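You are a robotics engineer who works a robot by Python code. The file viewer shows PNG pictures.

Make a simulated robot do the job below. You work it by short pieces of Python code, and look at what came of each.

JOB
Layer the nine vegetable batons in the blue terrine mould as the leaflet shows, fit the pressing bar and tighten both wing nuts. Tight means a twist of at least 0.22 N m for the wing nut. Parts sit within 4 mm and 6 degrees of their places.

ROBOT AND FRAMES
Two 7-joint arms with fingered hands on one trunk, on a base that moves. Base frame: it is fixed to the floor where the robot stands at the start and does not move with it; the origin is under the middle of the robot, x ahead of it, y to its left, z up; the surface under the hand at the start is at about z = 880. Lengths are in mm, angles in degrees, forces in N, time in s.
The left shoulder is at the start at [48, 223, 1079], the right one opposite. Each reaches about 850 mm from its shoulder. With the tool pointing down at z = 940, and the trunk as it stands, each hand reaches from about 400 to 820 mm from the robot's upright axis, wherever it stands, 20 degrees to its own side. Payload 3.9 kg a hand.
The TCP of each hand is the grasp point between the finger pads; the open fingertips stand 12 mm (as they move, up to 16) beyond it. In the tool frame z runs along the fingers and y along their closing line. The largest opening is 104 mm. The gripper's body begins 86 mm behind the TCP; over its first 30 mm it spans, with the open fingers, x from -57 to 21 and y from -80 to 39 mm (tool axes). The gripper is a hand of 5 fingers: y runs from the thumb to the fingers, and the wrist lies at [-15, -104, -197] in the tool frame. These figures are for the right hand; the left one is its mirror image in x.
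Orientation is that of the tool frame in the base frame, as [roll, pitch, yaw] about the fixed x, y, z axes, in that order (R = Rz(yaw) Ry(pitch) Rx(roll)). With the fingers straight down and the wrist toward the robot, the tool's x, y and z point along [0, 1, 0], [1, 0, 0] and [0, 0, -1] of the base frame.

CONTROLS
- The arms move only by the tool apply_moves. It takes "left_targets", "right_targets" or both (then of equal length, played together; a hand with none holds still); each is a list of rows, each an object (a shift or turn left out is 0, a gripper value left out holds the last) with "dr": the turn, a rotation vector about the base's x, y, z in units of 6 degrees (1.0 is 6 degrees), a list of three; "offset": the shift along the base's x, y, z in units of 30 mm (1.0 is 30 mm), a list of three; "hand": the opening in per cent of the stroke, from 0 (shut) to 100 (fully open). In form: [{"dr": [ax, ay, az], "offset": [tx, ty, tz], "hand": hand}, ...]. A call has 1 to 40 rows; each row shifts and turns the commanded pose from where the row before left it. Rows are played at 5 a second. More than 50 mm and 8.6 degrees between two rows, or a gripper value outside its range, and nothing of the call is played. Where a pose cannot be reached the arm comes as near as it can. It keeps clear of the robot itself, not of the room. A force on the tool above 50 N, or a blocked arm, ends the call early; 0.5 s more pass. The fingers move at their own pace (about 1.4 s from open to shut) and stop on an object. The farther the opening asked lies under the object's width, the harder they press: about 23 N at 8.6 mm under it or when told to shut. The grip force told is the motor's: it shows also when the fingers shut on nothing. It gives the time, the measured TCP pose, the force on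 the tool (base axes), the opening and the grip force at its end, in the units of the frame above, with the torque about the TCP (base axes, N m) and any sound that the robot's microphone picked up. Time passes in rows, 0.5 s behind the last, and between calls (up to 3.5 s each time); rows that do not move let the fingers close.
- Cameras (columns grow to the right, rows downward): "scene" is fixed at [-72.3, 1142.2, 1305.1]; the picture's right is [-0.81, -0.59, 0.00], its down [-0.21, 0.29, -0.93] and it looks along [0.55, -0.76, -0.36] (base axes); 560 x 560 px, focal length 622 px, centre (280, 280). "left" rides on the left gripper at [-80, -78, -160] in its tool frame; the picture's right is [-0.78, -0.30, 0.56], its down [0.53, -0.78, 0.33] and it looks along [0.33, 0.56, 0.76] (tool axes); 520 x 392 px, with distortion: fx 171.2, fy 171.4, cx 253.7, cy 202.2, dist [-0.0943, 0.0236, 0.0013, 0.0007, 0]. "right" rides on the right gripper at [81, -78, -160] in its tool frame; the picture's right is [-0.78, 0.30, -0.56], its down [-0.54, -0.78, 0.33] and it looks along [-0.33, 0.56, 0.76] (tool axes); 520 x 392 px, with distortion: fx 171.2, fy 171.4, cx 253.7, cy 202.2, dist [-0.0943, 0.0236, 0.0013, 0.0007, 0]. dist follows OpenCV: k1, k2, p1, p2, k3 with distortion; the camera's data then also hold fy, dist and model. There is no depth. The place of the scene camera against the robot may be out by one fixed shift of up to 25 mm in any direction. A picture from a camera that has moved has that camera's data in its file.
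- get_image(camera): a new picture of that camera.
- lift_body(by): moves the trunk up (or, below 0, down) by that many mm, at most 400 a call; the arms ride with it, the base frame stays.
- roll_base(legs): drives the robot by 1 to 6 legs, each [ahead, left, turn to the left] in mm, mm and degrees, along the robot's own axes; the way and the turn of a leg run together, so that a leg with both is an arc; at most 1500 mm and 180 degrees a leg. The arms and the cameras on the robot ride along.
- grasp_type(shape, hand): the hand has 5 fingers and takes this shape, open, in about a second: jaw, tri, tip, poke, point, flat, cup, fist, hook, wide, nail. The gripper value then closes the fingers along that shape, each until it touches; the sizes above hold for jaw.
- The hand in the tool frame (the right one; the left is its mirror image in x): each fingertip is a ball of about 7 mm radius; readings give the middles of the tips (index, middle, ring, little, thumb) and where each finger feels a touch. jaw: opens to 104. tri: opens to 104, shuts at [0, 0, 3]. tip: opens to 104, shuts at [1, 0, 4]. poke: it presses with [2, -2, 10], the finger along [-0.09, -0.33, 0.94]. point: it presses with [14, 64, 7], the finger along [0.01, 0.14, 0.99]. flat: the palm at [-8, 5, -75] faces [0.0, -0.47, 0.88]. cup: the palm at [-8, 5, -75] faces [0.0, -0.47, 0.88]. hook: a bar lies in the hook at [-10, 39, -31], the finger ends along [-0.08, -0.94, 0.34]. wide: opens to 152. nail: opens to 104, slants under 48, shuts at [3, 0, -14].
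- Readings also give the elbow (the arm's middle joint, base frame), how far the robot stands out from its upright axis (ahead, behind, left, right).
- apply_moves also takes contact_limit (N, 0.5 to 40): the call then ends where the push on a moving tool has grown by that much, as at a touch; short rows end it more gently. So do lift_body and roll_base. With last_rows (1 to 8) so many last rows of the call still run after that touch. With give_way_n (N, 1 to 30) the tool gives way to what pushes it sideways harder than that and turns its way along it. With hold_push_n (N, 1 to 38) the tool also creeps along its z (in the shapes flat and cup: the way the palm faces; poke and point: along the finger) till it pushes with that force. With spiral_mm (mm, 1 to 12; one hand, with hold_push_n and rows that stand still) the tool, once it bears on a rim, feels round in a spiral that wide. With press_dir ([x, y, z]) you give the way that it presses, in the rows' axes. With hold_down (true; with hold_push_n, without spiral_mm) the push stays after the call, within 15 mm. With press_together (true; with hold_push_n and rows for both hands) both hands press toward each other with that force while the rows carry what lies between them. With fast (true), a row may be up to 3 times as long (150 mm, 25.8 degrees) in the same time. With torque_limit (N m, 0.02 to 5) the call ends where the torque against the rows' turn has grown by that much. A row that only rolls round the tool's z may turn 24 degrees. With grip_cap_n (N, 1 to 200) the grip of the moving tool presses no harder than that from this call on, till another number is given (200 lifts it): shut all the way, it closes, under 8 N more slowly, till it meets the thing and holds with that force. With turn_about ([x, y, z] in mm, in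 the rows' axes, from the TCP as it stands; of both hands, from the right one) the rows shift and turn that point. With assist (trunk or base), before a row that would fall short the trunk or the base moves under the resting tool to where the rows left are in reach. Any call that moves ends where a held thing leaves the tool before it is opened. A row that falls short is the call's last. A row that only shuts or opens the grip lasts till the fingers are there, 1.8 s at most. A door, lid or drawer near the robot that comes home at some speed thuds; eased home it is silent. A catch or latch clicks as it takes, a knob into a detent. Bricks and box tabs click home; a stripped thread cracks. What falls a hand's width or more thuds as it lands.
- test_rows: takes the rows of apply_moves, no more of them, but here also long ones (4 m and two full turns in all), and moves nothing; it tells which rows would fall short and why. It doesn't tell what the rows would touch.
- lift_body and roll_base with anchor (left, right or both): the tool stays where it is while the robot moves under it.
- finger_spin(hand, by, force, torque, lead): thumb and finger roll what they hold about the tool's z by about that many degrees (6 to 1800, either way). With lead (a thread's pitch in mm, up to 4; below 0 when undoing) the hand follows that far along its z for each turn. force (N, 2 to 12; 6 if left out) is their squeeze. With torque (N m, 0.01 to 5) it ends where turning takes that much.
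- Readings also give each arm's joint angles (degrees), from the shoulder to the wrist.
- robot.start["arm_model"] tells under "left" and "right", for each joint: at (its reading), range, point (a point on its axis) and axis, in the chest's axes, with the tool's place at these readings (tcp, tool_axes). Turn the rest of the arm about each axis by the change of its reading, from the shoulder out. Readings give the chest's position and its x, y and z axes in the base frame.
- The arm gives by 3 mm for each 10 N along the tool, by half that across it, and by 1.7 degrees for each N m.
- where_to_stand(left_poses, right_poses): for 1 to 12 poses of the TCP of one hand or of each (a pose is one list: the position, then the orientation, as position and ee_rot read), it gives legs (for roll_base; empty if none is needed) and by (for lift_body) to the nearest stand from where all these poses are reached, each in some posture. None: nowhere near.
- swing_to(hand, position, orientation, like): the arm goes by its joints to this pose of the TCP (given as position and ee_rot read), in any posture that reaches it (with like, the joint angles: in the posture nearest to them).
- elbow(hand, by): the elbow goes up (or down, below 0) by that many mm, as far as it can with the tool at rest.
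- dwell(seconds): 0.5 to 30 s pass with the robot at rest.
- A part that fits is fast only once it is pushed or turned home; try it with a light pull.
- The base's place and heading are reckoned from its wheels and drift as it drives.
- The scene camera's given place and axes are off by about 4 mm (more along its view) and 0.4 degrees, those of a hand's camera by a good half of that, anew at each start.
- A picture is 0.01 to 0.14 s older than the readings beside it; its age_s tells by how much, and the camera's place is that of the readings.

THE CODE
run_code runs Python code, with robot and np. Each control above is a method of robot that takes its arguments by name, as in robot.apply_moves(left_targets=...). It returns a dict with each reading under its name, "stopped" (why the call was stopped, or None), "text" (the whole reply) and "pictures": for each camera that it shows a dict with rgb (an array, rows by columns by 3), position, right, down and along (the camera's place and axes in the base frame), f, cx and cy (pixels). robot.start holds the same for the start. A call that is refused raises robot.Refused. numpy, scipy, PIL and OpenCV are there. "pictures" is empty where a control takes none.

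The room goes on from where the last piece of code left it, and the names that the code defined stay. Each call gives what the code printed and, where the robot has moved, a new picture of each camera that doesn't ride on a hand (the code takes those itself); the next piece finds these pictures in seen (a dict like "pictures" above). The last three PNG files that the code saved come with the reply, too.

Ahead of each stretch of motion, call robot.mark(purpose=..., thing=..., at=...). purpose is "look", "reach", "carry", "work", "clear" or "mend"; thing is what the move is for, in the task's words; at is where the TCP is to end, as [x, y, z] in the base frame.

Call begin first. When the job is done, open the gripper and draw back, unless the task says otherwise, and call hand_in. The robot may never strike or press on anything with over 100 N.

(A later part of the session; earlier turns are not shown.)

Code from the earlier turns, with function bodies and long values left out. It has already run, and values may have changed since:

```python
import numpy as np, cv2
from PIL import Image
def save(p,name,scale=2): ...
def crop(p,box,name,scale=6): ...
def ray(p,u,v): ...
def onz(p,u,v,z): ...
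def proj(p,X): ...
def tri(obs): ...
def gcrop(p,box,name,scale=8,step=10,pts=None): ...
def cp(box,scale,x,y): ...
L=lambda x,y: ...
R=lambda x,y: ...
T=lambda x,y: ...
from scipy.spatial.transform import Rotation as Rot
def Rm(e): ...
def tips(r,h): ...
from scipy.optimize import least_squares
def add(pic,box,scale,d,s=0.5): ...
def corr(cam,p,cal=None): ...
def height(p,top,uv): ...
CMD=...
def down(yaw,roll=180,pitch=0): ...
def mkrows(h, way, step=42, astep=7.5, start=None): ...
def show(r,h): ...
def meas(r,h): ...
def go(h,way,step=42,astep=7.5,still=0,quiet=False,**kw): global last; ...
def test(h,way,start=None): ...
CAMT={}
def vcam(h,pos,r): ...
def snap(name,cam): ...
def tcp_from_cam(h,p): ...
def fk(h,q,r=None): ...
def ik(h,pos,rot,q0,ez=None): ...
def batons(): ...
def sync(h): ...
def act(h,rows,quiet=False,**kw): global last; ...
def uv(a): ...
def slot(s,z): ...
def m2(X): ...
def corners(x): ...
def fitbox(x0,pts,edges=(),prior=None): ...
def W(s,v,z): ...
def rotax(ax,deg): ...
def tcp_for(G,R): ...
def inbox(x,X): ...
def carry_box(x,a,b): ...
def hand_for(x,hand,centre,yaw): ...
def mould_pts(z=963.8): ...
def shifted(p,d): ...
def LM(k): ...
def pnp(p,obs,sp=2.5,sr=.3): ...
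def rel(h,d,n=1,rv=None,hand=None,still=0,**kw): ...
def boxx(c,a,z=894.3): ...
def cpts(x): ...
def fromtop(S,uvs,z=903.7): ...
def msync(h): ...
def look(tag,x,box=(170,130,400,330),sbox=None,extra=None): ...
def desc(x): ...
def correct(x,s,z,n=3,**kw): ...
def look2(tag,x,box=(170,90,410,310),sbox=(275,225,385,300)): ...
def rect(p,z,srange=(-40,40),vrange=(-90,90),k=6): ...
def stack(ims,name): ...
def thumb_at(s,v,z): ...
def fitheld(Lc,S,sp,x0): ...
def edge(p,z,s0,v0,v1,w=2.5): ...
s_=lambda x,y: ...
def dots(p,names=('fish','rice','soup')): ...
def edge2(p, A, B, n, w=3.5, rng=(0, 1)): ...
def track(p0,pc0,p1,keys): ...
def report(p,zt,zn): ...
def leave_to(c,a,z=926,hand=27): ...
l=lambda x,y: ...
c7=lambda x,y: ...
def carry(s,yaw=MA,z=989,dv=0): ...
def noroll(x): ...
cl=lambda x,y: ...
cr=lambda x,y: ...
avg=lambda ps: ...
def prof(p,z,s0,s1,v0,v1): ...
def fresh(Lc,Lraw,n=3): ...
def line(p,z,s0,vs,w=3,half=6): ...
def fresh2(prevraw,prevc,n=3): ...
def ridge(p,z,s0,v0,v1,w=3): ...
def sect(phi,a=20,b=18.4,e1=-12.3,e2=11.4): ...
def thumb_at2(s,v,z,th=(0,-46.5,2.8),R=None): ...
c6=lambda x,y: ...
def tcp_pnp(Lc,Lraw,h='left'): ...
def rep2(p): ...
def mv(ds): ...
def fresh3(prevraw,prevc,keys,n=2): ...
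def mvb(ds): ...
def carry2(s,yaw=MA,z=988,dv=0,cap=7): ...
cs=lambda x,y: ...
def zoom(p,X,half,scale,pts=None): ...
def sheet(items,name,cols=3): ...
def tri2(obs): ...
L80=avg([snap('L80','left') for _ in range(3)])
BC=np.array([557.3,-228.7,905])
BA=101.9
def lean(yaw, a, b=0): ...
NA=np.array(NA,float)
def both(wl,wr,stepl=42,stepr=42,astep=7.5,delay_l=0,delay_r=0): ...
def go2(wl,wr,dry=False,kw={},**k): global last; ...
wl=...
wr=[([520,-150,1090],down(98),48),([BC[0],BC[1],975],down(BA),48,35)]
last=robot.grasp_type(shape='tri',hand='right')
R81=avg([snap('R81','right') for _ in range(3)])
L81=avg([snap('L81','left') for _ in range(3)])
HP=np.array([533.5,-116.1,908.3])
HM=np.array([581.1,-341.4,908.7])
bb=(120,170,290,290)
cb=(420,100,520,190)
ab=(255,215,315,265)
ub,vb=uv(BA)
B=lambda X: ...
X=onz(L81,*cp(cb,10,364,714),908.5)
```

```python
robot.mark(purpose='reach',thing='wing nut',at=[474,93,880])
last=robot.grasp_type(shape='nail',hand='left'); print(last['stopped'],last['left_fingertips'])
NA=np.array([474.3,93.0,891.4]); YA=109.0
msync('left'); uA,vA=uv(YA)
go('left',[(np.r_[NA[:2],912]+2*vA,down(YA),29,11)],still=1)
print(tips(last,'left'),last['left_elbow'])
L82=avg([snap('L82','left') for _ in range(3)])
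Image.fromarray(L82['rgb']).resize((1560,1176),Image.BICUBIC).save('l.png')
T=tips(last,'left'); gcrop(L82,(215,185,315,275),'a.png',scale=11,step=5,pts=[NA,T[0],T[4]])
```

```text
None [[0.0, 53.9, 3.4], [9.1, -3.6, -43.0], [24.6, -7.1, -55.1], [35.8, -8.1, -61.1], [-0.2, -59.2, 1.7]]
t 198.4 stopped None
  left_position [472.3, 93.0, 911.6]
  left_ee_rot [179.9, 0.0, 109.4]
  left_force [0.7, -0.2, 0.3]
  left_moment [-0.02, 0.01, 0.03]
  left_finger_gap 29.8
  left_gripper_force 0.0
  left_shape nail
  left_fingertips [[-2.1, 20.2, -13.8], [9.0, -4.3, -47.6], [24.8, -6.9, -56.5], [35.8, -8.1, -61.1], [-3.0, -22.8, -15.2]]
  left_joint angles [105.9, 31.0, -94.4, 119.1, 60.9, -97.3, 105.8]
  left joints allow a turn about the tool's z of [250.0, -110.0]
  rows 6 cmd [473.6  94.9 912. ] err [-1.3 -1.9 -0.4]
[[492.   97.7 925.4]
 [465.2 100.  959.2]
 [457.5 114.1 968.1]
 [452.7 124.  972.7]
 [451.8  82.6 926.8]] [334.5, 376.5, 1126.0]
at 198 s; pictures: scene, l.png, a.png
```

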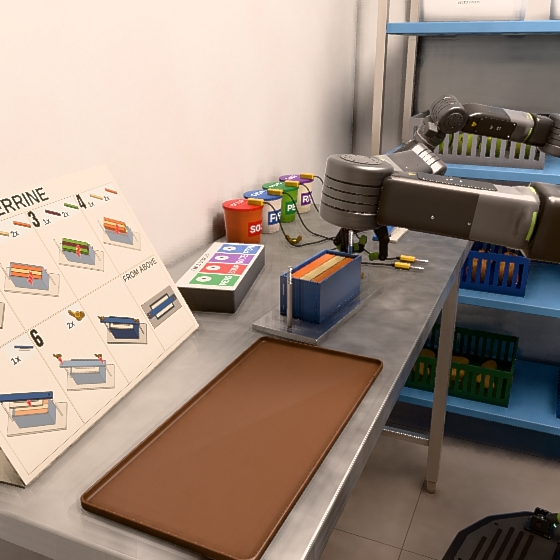

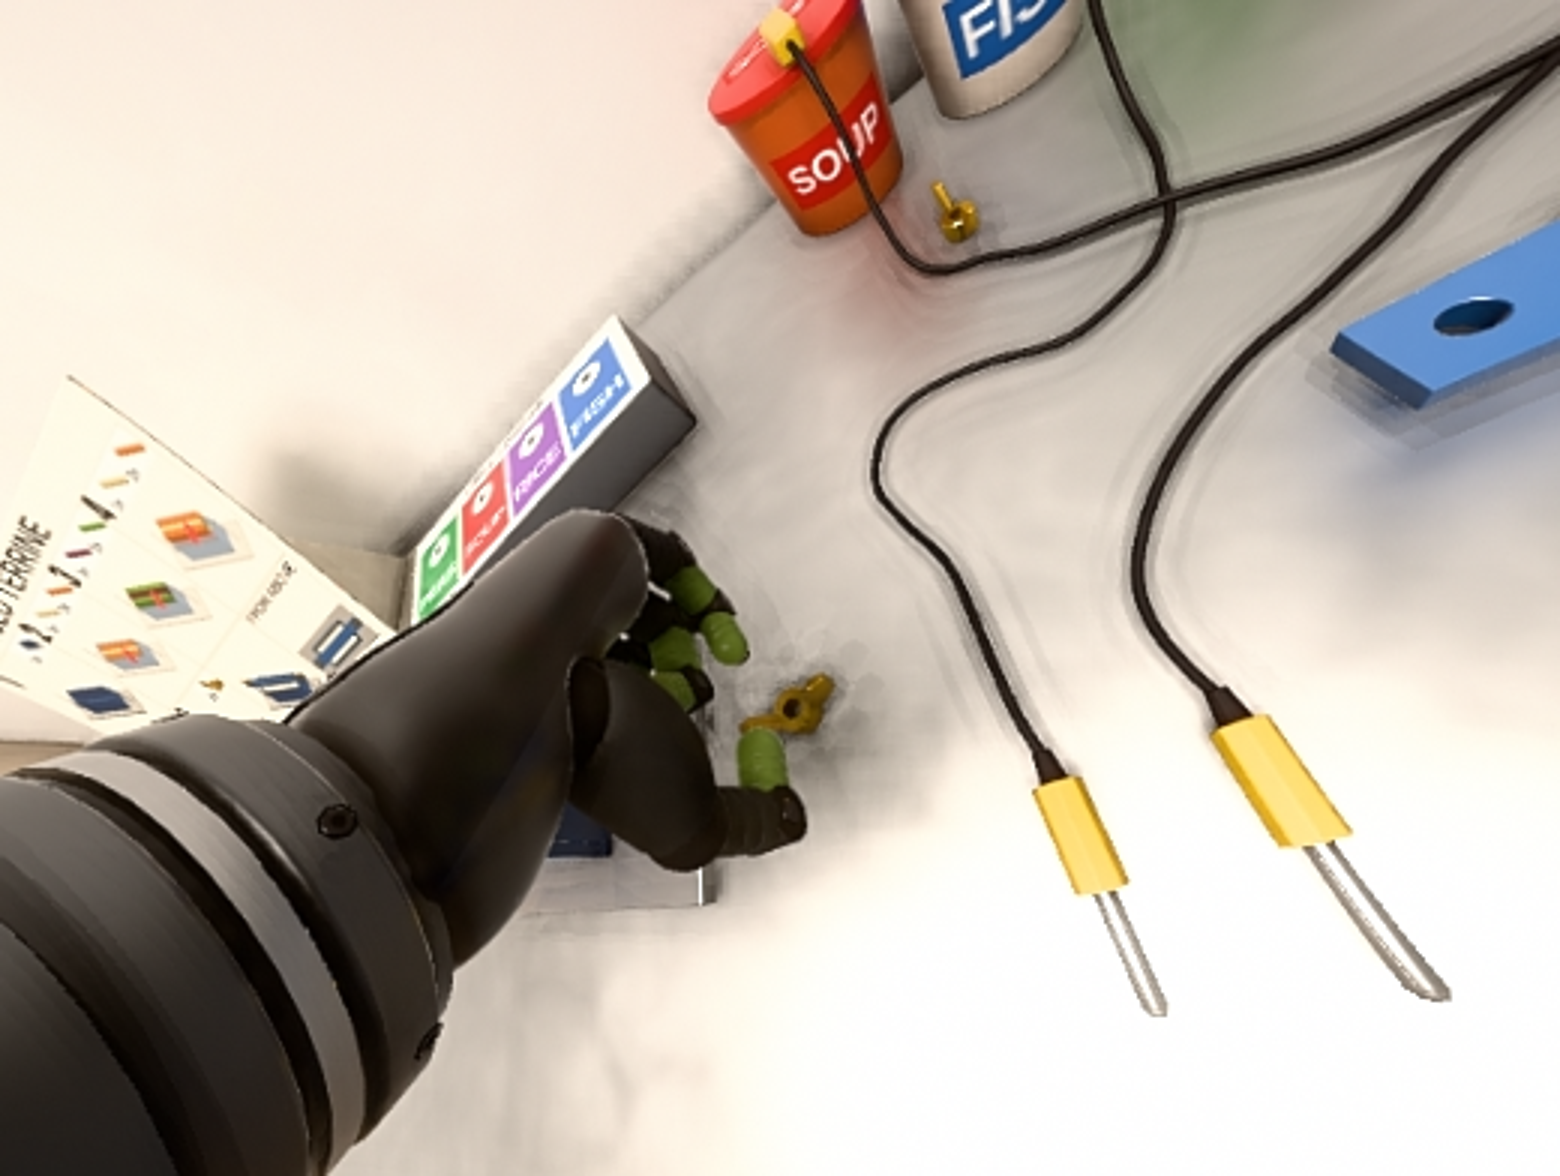

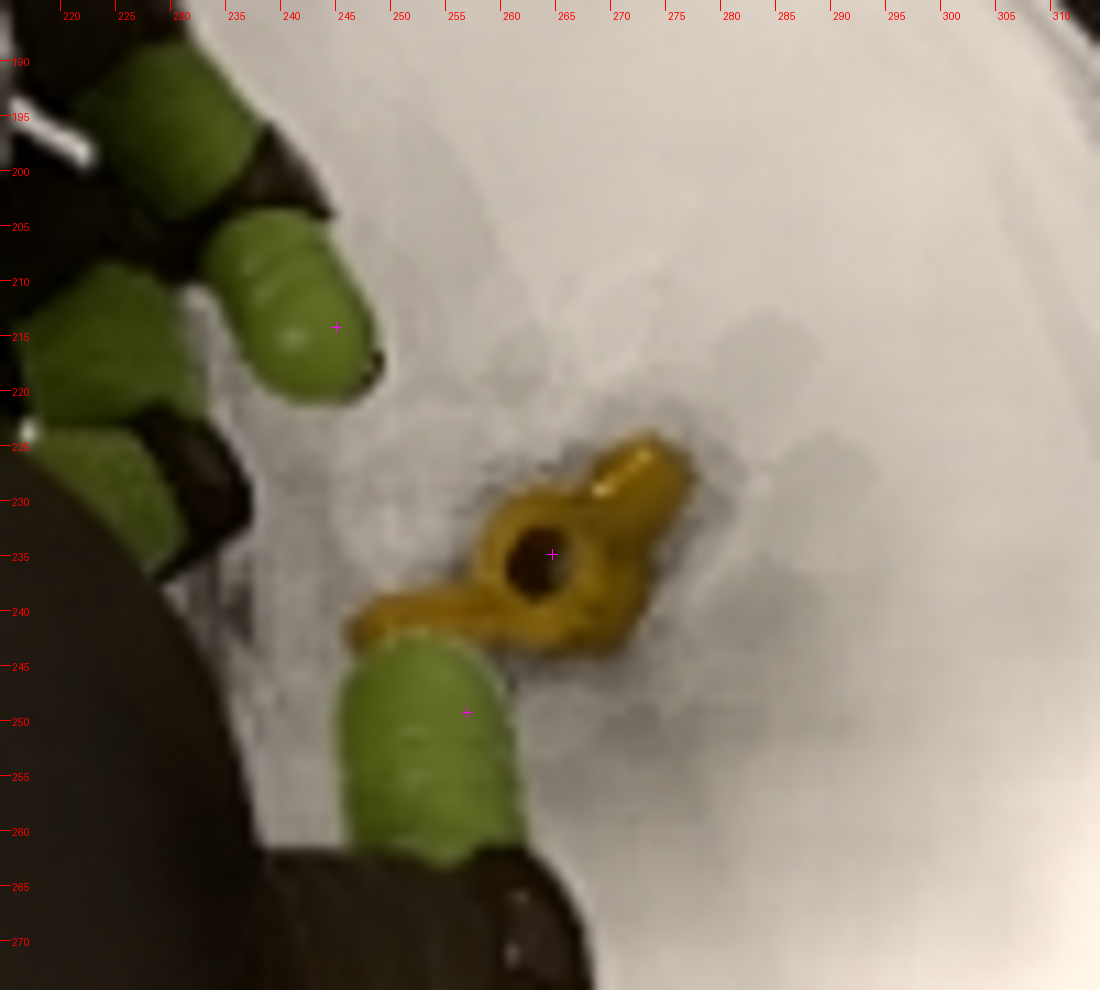

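```python
print(CAMT.keys())
for nm,p in (('81',L81),('82',L82)):
    t,r=tcp_from_cam('left',p); print(nm,np.round(t,1),np.round(r.as_euler('xyz',degrees=True),2))
print(last['left_position'],last['left_ee_rot'])
def toolcam(h,p):
    q=vcam(h,np.zeros(3),Rot.identity()); q['rgb']=p['rgb']; return q
T82=toolcam('left',L82); T81=toolcam('left',L81)
F=np.array(last['left_fingertips'])
gcrop(T82,(215,185,315,275),'a.png',scale=11,step=5,pts=[F[0],F[4]])
gcrop(T81,(215,185,315,275),'b.png',scale=11,step=5,pts=[[-9.5, 19.4, 4.1], [8.4, 18.5, 4.3],[-0.3, -19.6, 2.9]])
print(T82['position'])
print('idx',onz(T82,242.7,215,-13.8),'thumb',onz(T82,253.2,249.5,-15.2))
for z in (18,20.2,22): print(z,onz(T82,263.5,235.6,z))
print(tri2([(L81,cp(ab,16,462,444)),(L82,(263.5,235.6))]))
print(tri2([(L80,(405.3,165.3)),(L81,cp(ab,16,462,444)),(L82,(263.5,235.6))]))
```

```text
dict_keys(['left', 'right'])
81 [472.4  93.1 962.1] [-179.8   -0.   110.8]
82 [471.1  92.6 909.7] [-179.7    0.2  109.2]
[472.3, 93.0, 911.6] [179.9, 0.0, 109.4]
[ -80.6  -77.5 -160.7]
idx [  2.2  23.8 -13.8] thumb [  1.9 -19.2 -15.2]
18 [ 1.1  3.2 18. ]
20.2 [ 2.1  4.2 20.2]
22 [ 3.  5. 22.]
(array([472.4,  90.6, 898.1]), array([-0.3,  0.6,  0.3, -0.5]))
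(array([473.3,  93.4, 892.2]), array([-0.5, -0.7, -0.5,  0.8,  0.7,  0.1]))
at 198 s; pictures: a.png, b.png
```

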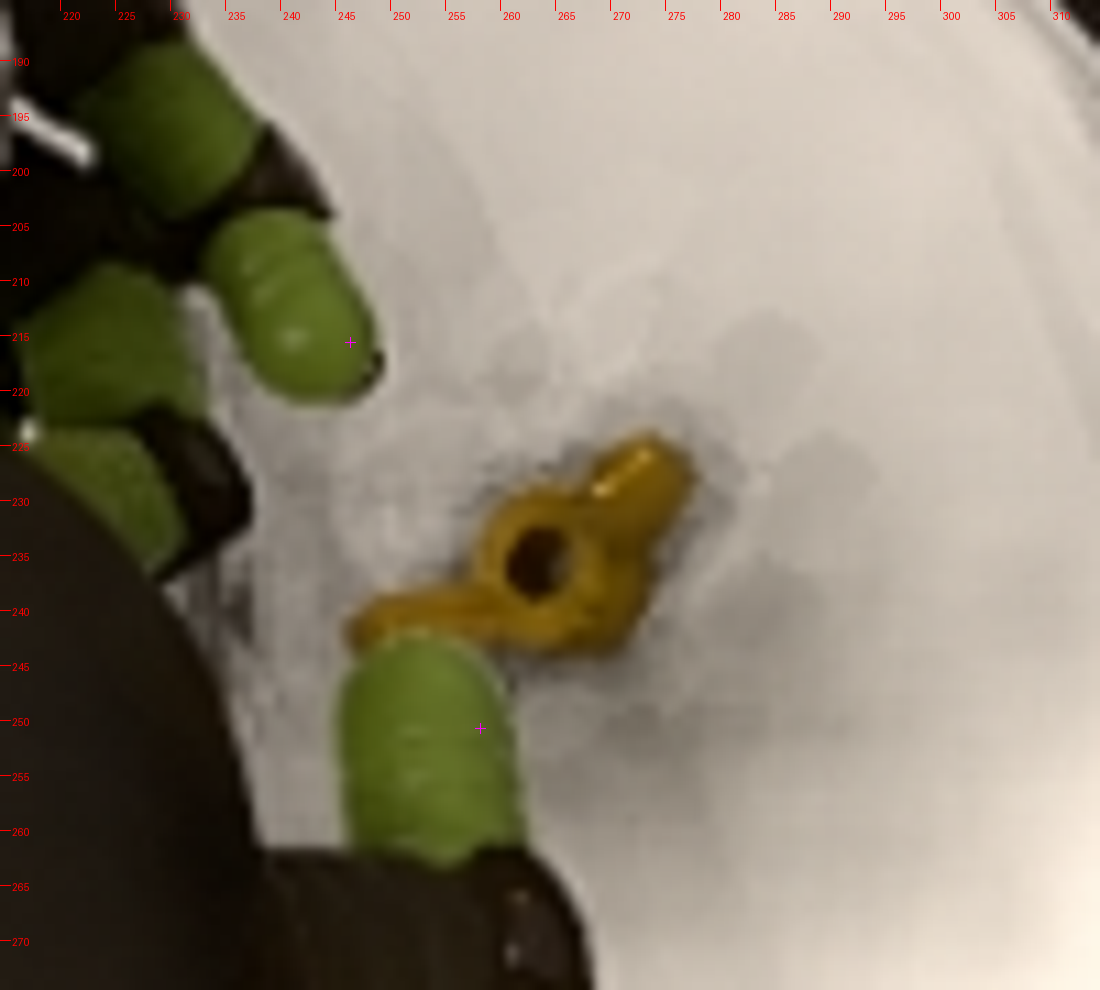

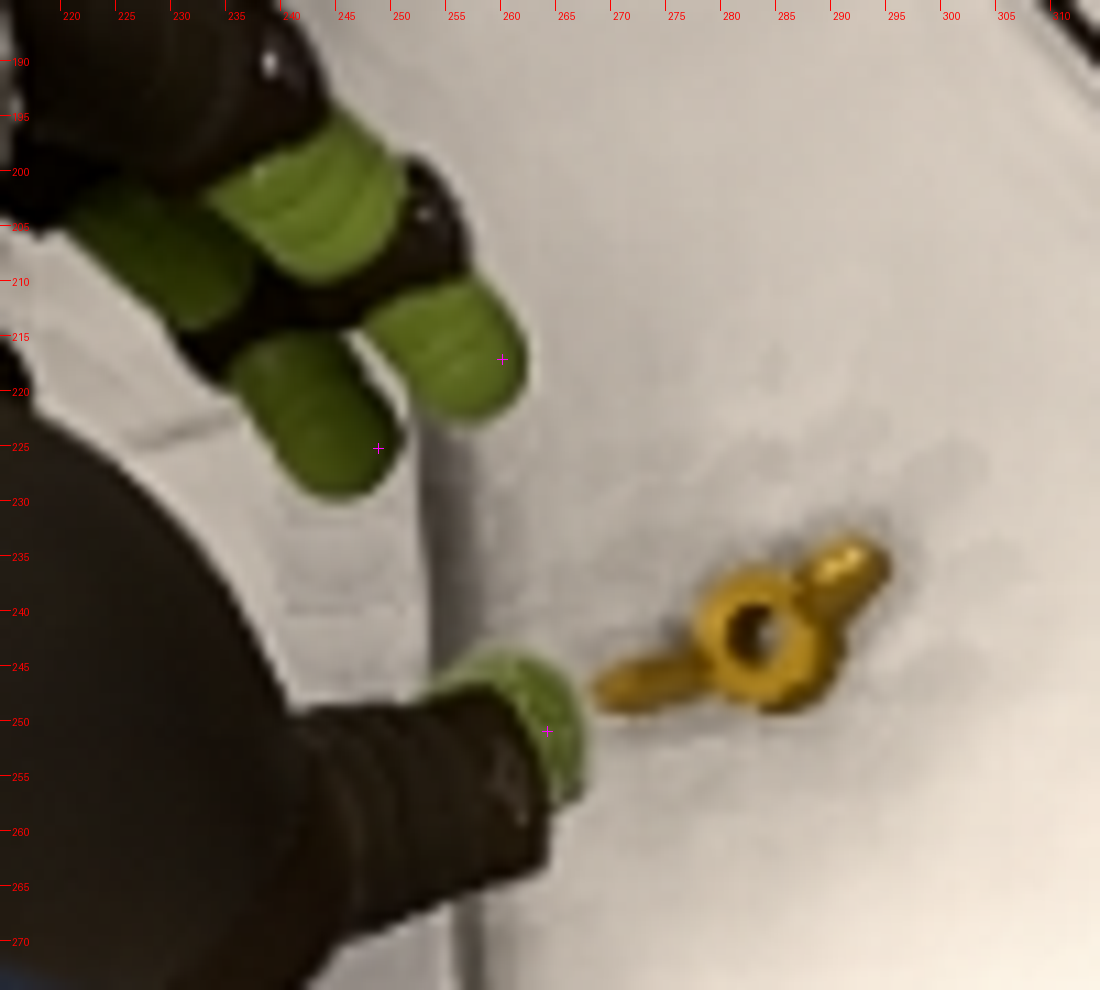

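```python
msync('left'); p0,r0=CMD['left']
tgt=p0+1.0*uA+0.5*vA
go('left',[(np.r_[tgt[:2],884],r0,None,10),(np.r_[tgt[:2],873],r0,None,2.5)],contact_limit=2.5,grip_cap_n=5)
print(last['left_touch'],tips(last,'left')[[0,4]],last['left_elbow'])
L83=avg([snap('L83','left') for _ in range(3)])
gcrop(L83,(205,185,305,275),'a.png',scale=11,step=5)
```

```text
t 200.9 stopped None
  left_position [471.6, 93.3, 873.0]
  left_ee_rot [179.9, 0.0, 109.4]
  left_force [1.5, -0.3, 1.2]
  left_moment [0.01, -0.01, 0.01]
  left_finger_gap 30.1
  left_gripper_force 0.1
  left_shape nail
  left_fingertips [[-2.4, 22.3, -14.7], [9.0, -4.1, -46.3], [25.0, -6.9, -54.5], [36.7, -8.2, -61.8], [-3.0, -22.8, -15.2]]
  left_touch [[-6.0, 18.7, -6.9], None, None, None, None]
  left_joint angles [101.6, 30.8, -97.2, 119.2, 55.5, -95.4, 107.7]
  left joints allow a turn about the tool's z of [250.0, -80.0]
  rows 8 cmd [473.1  93.8 873. ] err [-1.5 -0.5  0. ]
[[-6.0, 18.7, -6.9], None, None, None, None] [[493.4  98.4 887.7]
 [451.1  82.9 888.2]] [337.6, 373.2, 1105.5]
at 201 s; pictures: scene, a.png
```

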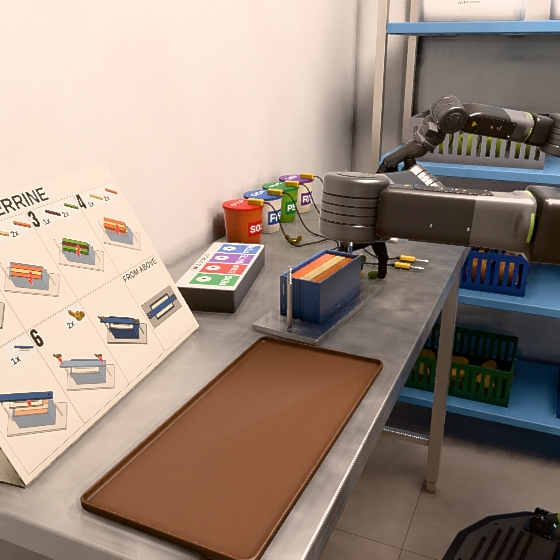

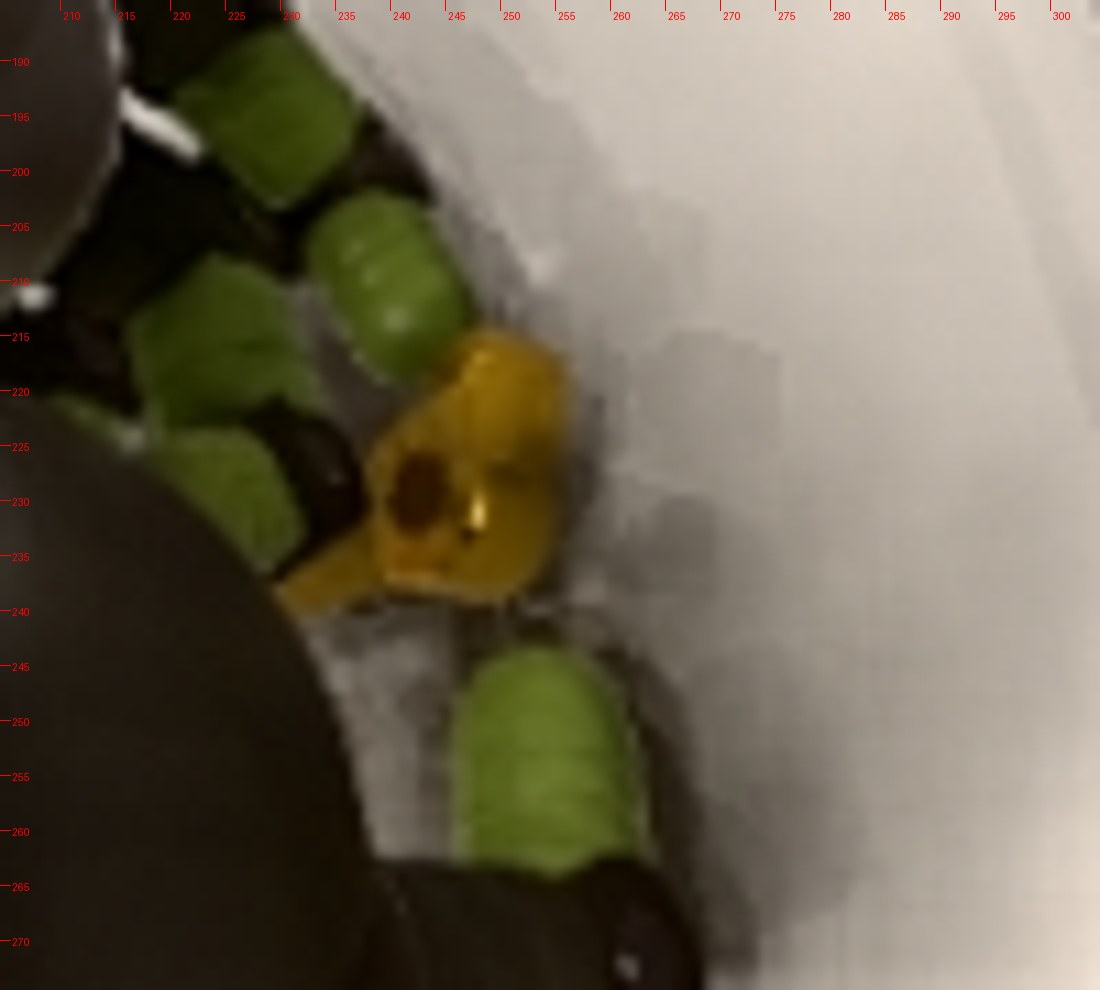

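```python
d=1.6*uA+1.6*vA+np.array([0,0,0.6])
act('left',[{'offset':(d/30).tolist(),'hand':22},{'offset':[0,0,0],'hand':0},{'offset':[0,0,0]}],grip_cap_n=8)
print(last['left_touch'])
L84=avg([snap('L84','left') for _ in range(3)])
gcrop(L84,(205,185,305,275),'a.png',scale=11,step=5)
```

```text
t 202.4 stopped None
  left_position [474.2, 95.0, 874.6]
  left_ee_rot [179.9, 0.0, 109.4]
  left_force [-0.1, 0.5, 0.1]
  left_mean force [0.28, 0.16, 0.37]
  left_moment [0.02, 0.01, -0.01]
  left_finger_gap 13.4
  left_gripper_force 7.2
  left_shape nail
  left_fingertips [[-2.7, 13.1, -14.6], [10.0, -4.4, -49.0], [24.9, -7.3, -56.6], [36.1, -7.6, -63.5], [-1.9, -14.5, -16.1]]
  left_touch [[-0.5, 8.6, -12.2], None, None, None, [0.6, -9.1, -15.4]]
  left_joint angles [101.6, 31.1, -97.2, 119.1, 55.4, -95.2, 107.3]
  left joints allow a turn about the tool's z of [250.0, -80.0]
[[-0.5, 8.6, -12.2], None, None, None, [0.6, -9.1, -15.4]]
at 202 s; pictures: scene, a.png
```

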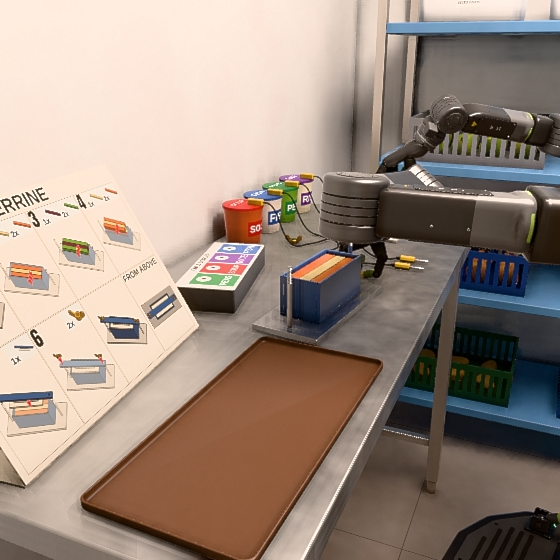

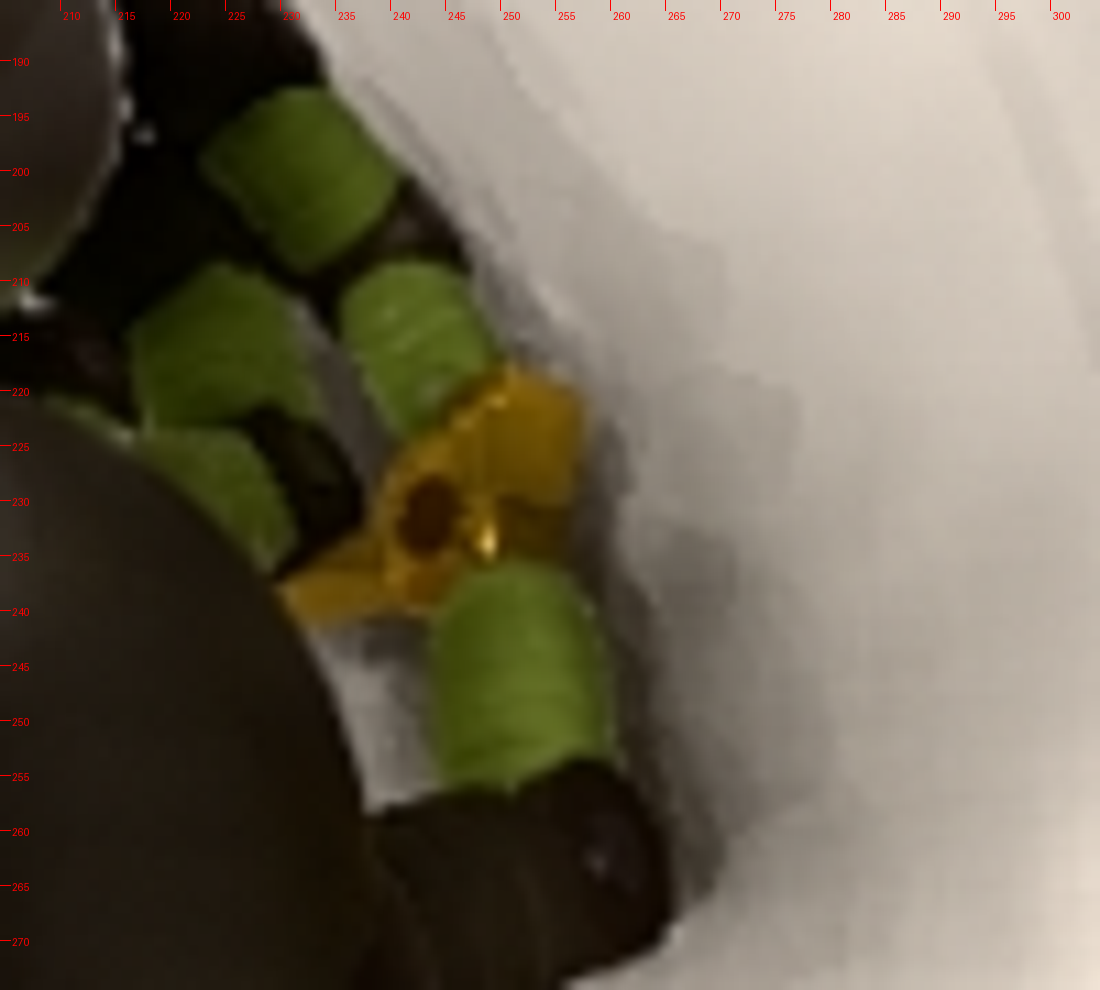

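```python
robot.mark(purpose='reach',thing='pressing bar',at=[558,-228,908])
msync('left'); msync('right'); p0,r0=CMD['left']
BC2=BC+0.8*ub+1.0*vb
wl=[(p0+[0,0,16],r0,None,8),(p0+[0,0,110],r0,None,32),([468,130,1014],down(108),None,30),([450,250,1018],down(106),None,42),([425,426,1015],down(104),None,38)]
wr=[(np.r_[BC2[:2],920]+[1.0,1.5,0],down(BA),42,14),(np.r_[BC2[:2],908.5]+[1.0,1.5,0],down(BA),None,6)]
print(go2(wl,wr,dry=True,delay_r=8))
go2(wl,wr,delay_r=8)
print(last['left_touch'],last['right_touch'],last['left_elbow'],last['right_elbow'])
R85=avg([snap('R85','right') for _ in range(3)]); L85=avg([snap('L85','left') for _ in range(3)])
Image.fromarray(R85['rgb']).resize((1560,1176),Image.BICUBIC).save('r.png')
Image.fromarray(L85['rgb']).resize((1560,1176),Image.BICUBIC).save('l.png')
```

```text
(15, 'every row is in reach\nleft fingertips at the last pose, as now bent (base frame): [[437.0, 427.0, 1029.0], [418.0, 435.0, 1064.0], [411.0, 450.0, 1072.0], [407.0, 460.0, 1078.0], [410.0, 421.0, 1031.0]]\nright fingertips at the last pose, as now bent (base frame): [[587.0, -210.0, 905.0], [590.0, -228.0, 906.0], [556.0, -251.0, 964.0], [557.0, -262.0, 972.0], [525.0, -232.0, 906.0]]')
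t 206.6 stopped None
  left_position [424.8, 429.5, 1013.4]
  left_ee_rot [179.9, -0.1, 103.7]
  left_force [-0.6, -0.4, 0.1]
  left_moment [-0.03, 0.0, -0.01]
  left_finger_gap 11.1
  left_gripper_force 7.5
  left_shape nail
  left_fingertips [[-3.8, 11.5, -12.5], [8.6, -1.4, -58.5], [25.6, -4.9, -65.0], [36.6, -4.8, -70.7], [-3.4, -14.8, -15.4]]
  left_touch [[-2.1, 7.9, -9.4], None, None, None, [-0.8, -8.7, -13.8]]
  left_joint angles [110.2, 88.7, -77.9, 118.4, 76.9, -84.7, 42.1]
  left joints allow a turn about the tool's z of [160.0, -50.0]
  right joints allow a turn about the tool's z of [330.0, -20.0]
  err [-0.2  3.5 -1.6]
t 206.6 stopped None
  right_position [556.8, -225.1, 910.9]
  right_ee_rot [180.0, 0.3, 101.8]
  right_force [0.3, 0.1, 0.9]
  right_moment [-0.02, 0.0, 0.0]
  right_finger_gap 44.2
  right_gripper_force 0.1
  right_shape tri
  right_fingertips [[8.4, 30.0, 3.8], [-8.7, 28.8, 2.8], [-24.5, -6.3, -54.2], [-35.9, -7.8, -61.3], [0.4, -29.1, 2.2]]
  right_joint angles [99.1, 55.2, -88.0, 105.4, -112.6, 64.8, -136.8]
  left joints allow a turn about the tool's z of [160.0, -50.0]
  right joints allow a turn about the tool's z of [330.0, -20.0]
  err [-2.1  1.   2.4]
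Traceback (most recent call last):
  File "code144", line 8, in <module>
    print(last['left_touch'],last['right_touch'],last['left_elbow'],last['right_elbow'])
                             ~~~~^^^^^^^^^^^^^^^
KeyError: 'right_touch'
at 207 s; pictures: scene
```

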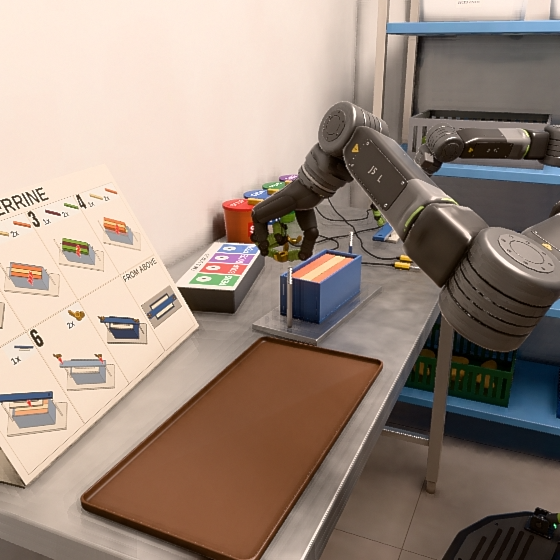

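```python
R85=avg([snap('R85','right') for _ in range(3)]); L85=avg([snap('L85','left') for _ in range(3)]); S85=avg([snap('S85','scene') for _ in range(4)])
Image.fromarray(R85['rgb']).resize((1560,1176),Image.BICUBIC).save('r.png')
gcrop(L85,(205,185,305,275),'a.png',scale=11,step=5)
gcrop(S85,(245,215,325,295),'b.png',scale=12,step=5)
t,r=tcp_from_cam('right',R85); print(t,r.as_euler('xyz',degrees=True))
```

```text
[ 557.7 -227.1  910.1] [-179.9    0.2  101.5]
at 207 s; pictures: r.png, a.png, b.png
```

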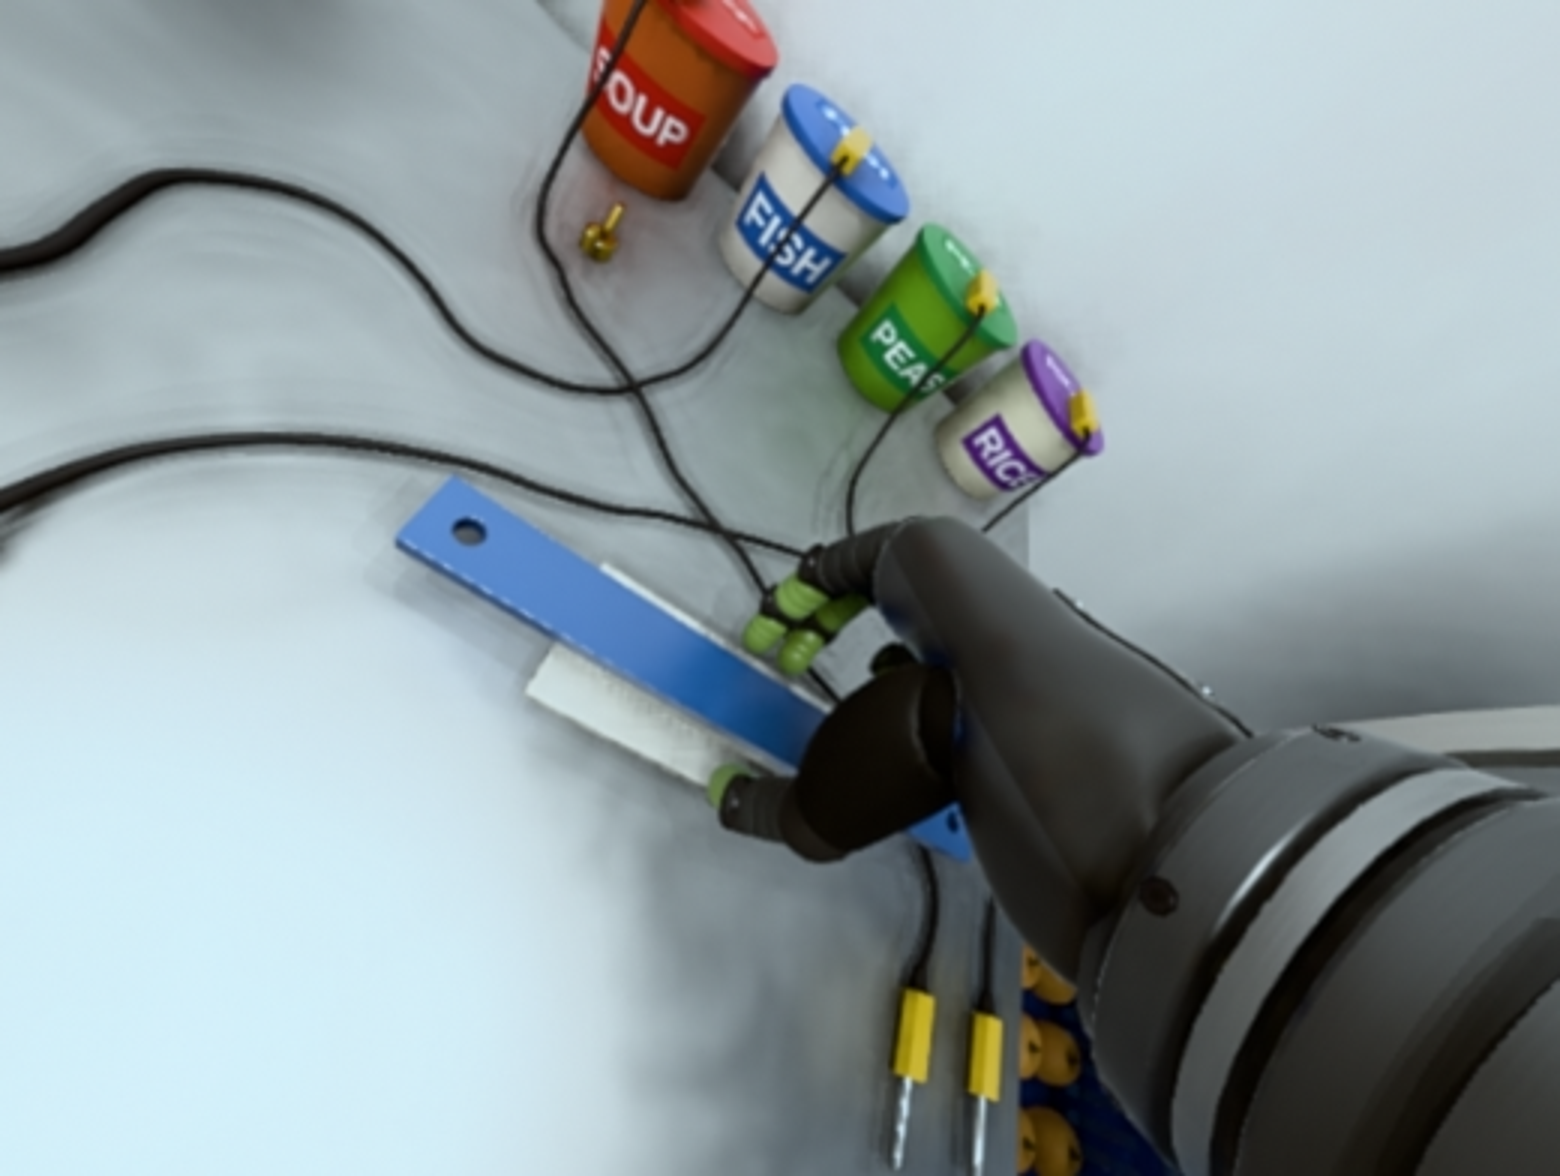

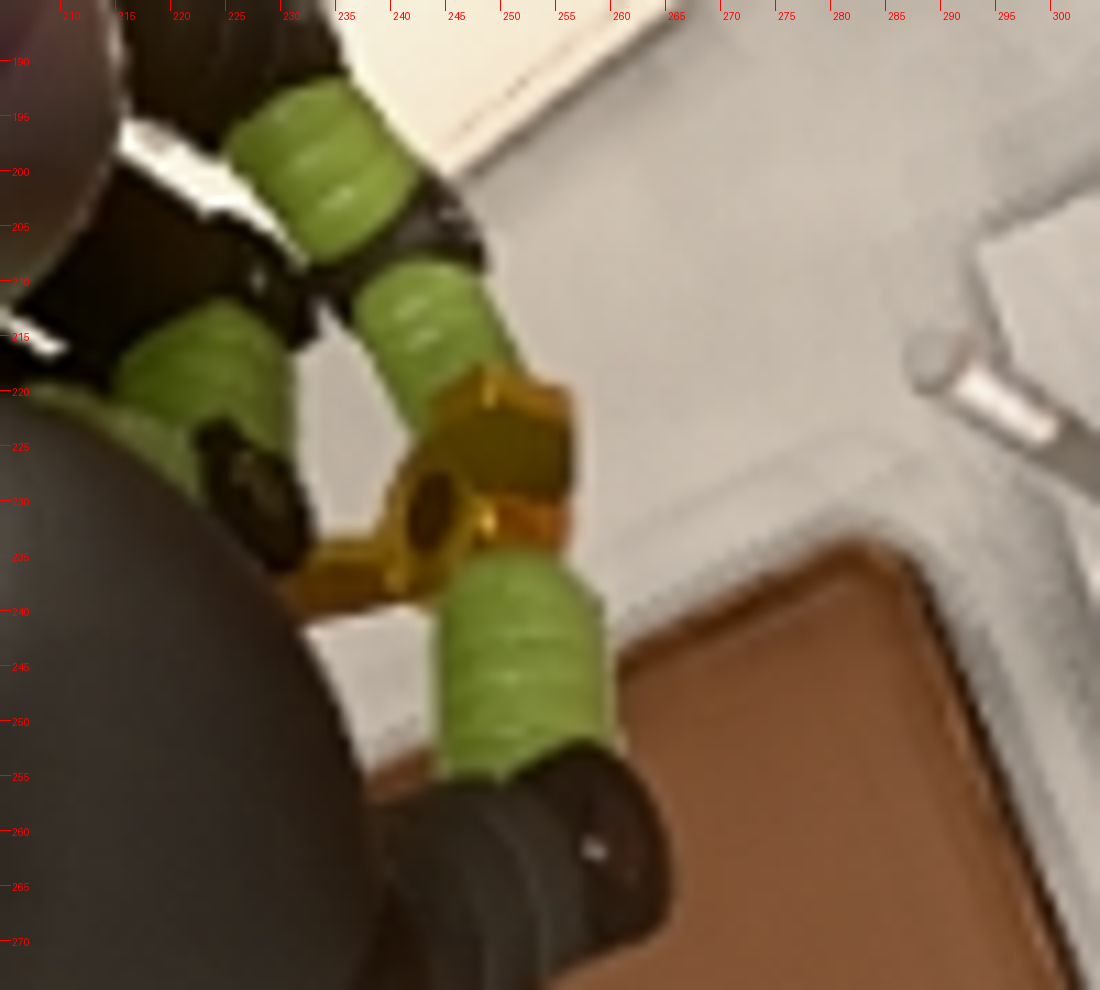

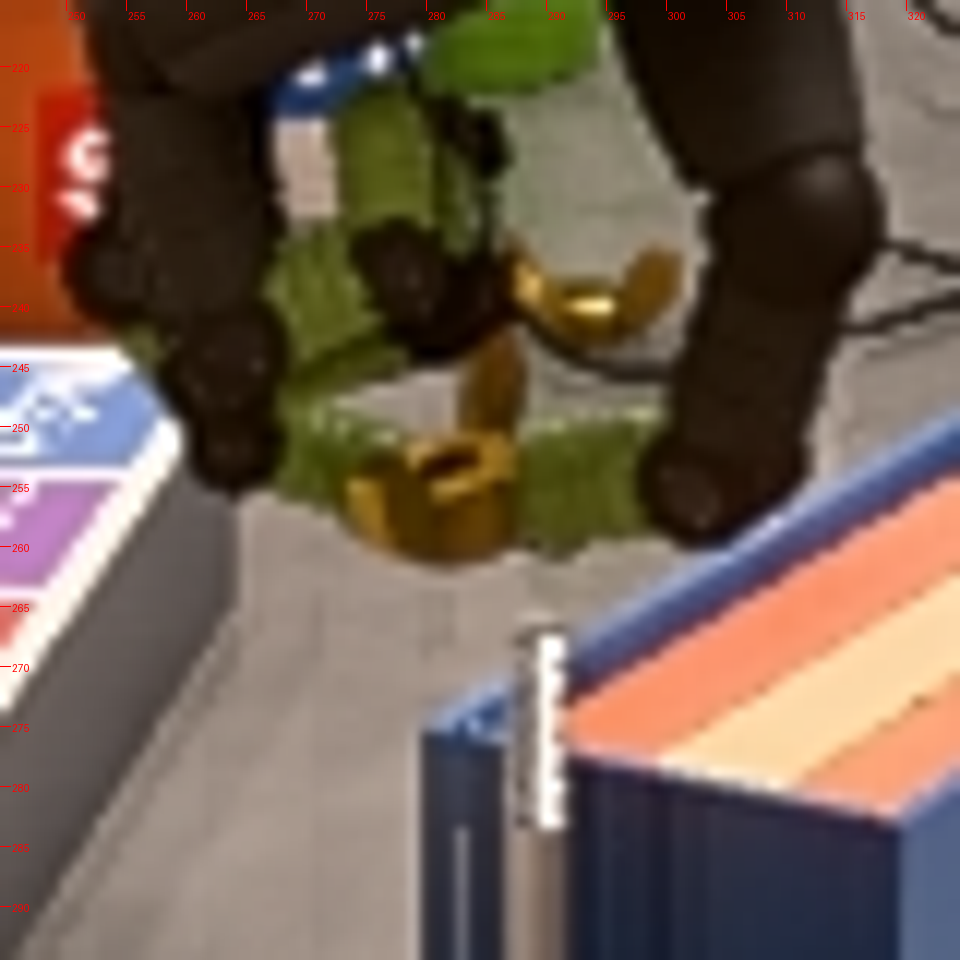

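```python
TR=toolcam('right',R85); F=np.array(last['right_fingertips'])
b1=(125,150,285,290); gcrop(TR,b1,'a.png',scale=8,step=10,pts=F[[0,1,4]])
b2=(290,255,335,300); gcrop(R85,b2,'b.png',scale=16,step=5,pts=[HP,HM])
print(TR['position'])
```

```text
[  82.1  -78.3 -160. ]
at 207 s; pictures: a.png, b.png
```

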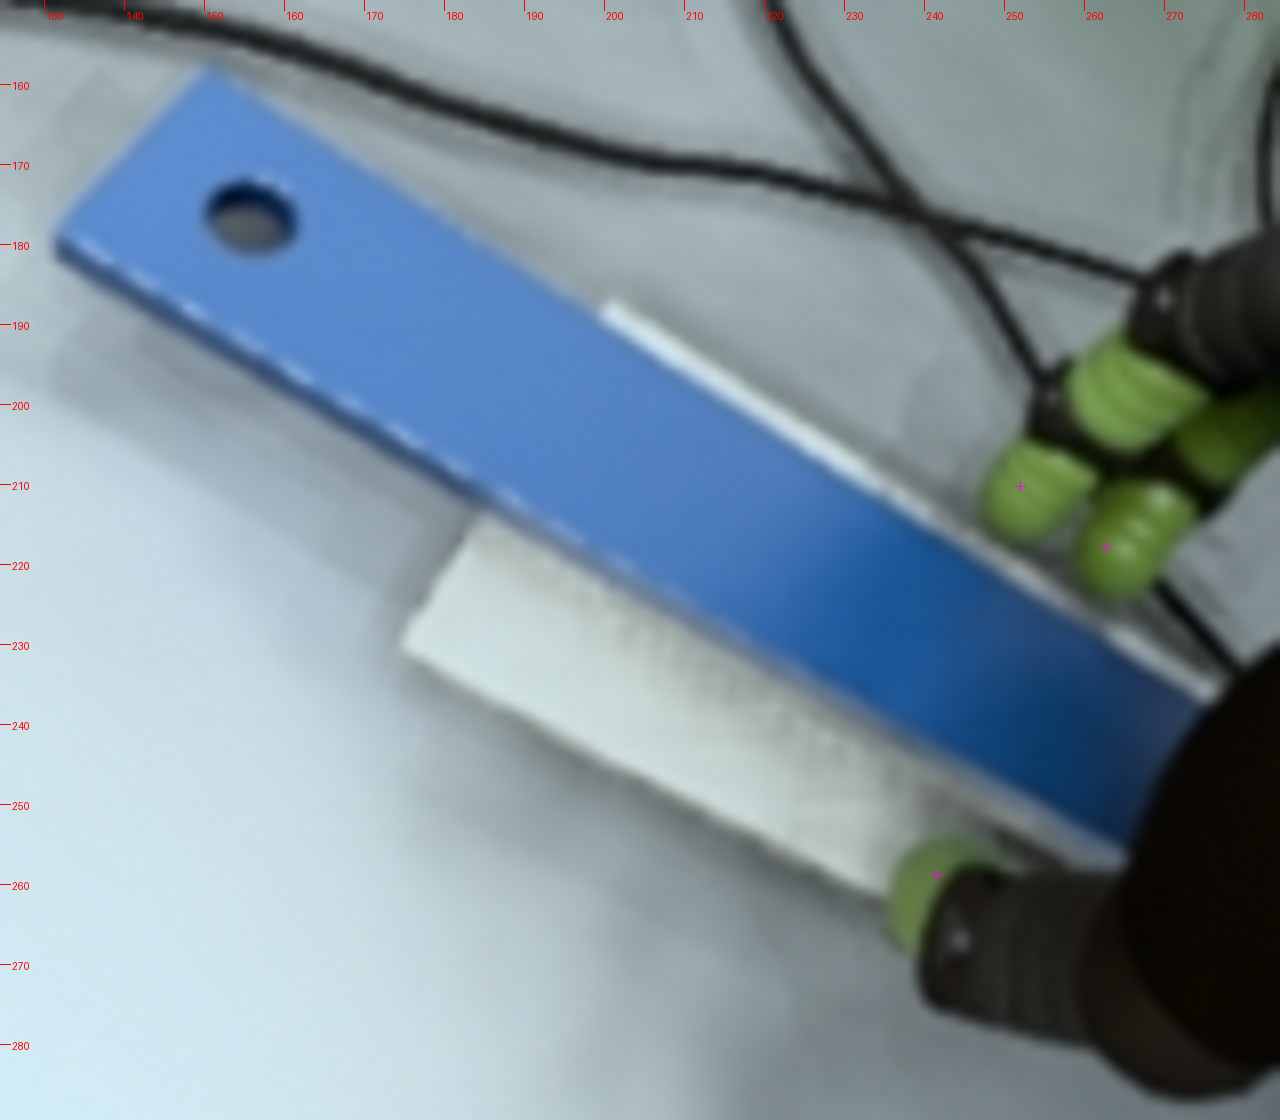

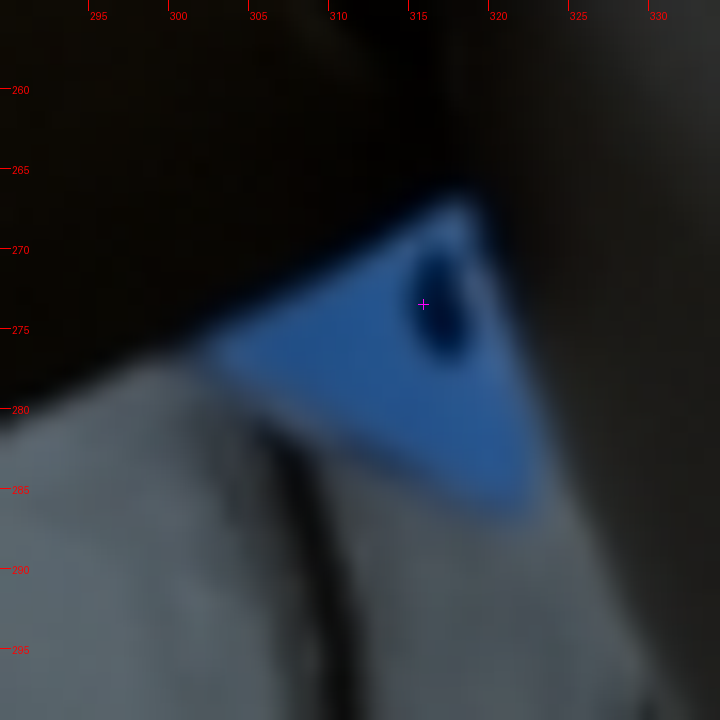

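```python
def barfit(T,pts,edges,prior=(50,50,50,1.5,10,10)):
    # pts: [(bar point, px)], edges: [(y of the top edge, px)]; pose in T's frame (bar x along, y across, z down)
    def tf(d,X): return Rot.from_rotvec(np.radians(d[3:])).apply(np.atleast_2d(X))+d[:3]
    def f(d):
        r=[(proj(T,tf(d,X))[0]-q)/.3 for X,q in pts]
        for y,q in edges:
            c=proj(T,tf(d,np.c_[np.linspace(-130,130,521),np.full(521,y),np.zeros(521)])); i=min(np.argmin(np.linalg.norm(c-q,axis=1)),519); t=c[i+1]-c[i]; t/=np.linalg.norm(t)
            r.append([(t[0]*(q[1]-c[i][1])-t[1]*(q[0]-c[i][0]))/.3])
        return np.r_[np.concatenate(r),d/np.array(prior)]
    s=least_squares(f,np.zeros(6),diff_step=1e-3,x_scale=1); return s.x,np.round(s.fun[:-6]*.3,1)
pts=[([115,0,0],cp(b1,8,251,217)),([130,14,0],cp(b1,8,210,66)),([130,-14,0],cp(b1,8,56,231)),([-115,0,0],cp(b2,16,442,308))]
ed=[(14,cp(b1,8,600,317)),(14,cp(b1,8,1200,700)),(-14,cp(b1,8,500,492))]
print(barfit(TR,pts,ed)); print(barfit(TR,pts,ed,prior=(50,50,50,.3,.3,10)))
for X,q in pts: print(onz(TR,*q,2.0), B(onz(R85,*q,908.5)))
print(tri2([(R81,cp(bb,8,227,228)),(R85,cp(b1,8,251,217)),(L81,cp(cb,10,455,528))]))
```

```text
(array([-0.4, -0.1,  1.2, -0.4, -1.1,  0.3]), array([ 0.2, -0. ,  0.2,  0.2, -0.2, -0.3, -0. , -0. ,  0.1, -0.2,  0.3]))
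(array([-1.2, -0.5,  0.2,  0.1, -0.3, -0.1]), array([ 0.4,  0.1,  0.2, -0.1, -0.3, -0.2, -0.1, -0. , -0. , -0.2,  0.4]))
[114.4  -0.3   2. ] [  0.9 115.6 908.5]
[129.2  13.8   2. ] [ 14.9 130.3 908.5]
[128.8 -14.3   2. ] [-12.9 130.1 908.5]
[-119.3    0.8    2. ] [   0.7 -117.9  908.5]
(array([ 534.4, -115.2,  908.7]), array([ 0.3, -0.1, -0.1, -0.2,  0.1,  0.3]))
at 207 s; pictures: none, as the robot has not moved
```

```python
act('right',[{'offset':[0,0,-2.6/30],'hand':33},{'offset':[0,0,0],'hand':0},{'offset':[0,0,0]}],grip_cap_n=20)
print(last.get('right_touch'),last['left_fingertips'][0],last['left_fingertips'][4],last['left_touch'])
R86=avg([snap('R86','right') for _ in range(3)]); TR=toolcam('right',R86)
gcrop(TR,b1,'a.png',scale=8,step=10); gcrop(TR,b2,'b.png',scale=16,step=5)
```

```text
t 208.3 stopped None
  right_position [557.6, -224.8, 906.7]
  right_ee_rot [180.0, 0.3, 101.9]
  right_force [-0.7, -0.1, 0.8]
  right_mean force [-0.18, 0.15, 0.31]
  right_moment [0.01, -0.04, 0.05]
  right_finger_gap 24.4
  right_gripper_force 19.3
  right_shape tri
  right_fingertips [[7.7, 18.6, 5.0], [-11.3, 19.2, 3.5], [-24.6, -6.8, -59.1], [-36.3, -8.2, -65.8], [-0.5, -18.6, 1.3]]
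  right_touch [[8.1, 14.1, 4.4], [-9.5, 14.1, 3.9], None, None, [-0.1, -14.5, 1.8]]
  right_joint angles [98.7, 55.3, -88.1, 105.5, -112.9, 64.5, -136.7]
  right joints allow a turn about the tool's z of [330.0, -20.0]
[[8.1, 14.1, 4.4], [-9.5, 14.1, 3.9], None, None, [-0.1, -14.5, 1.8]] [-3.8, 11.5, -12.5] [-3.4, -14.8, -15.4] [[-1.2, 7.4, -10.0], None, None, None, [-0.8, -9.2, -13.9]]
at 208 s; pictures: scene, a.png, b.png
```

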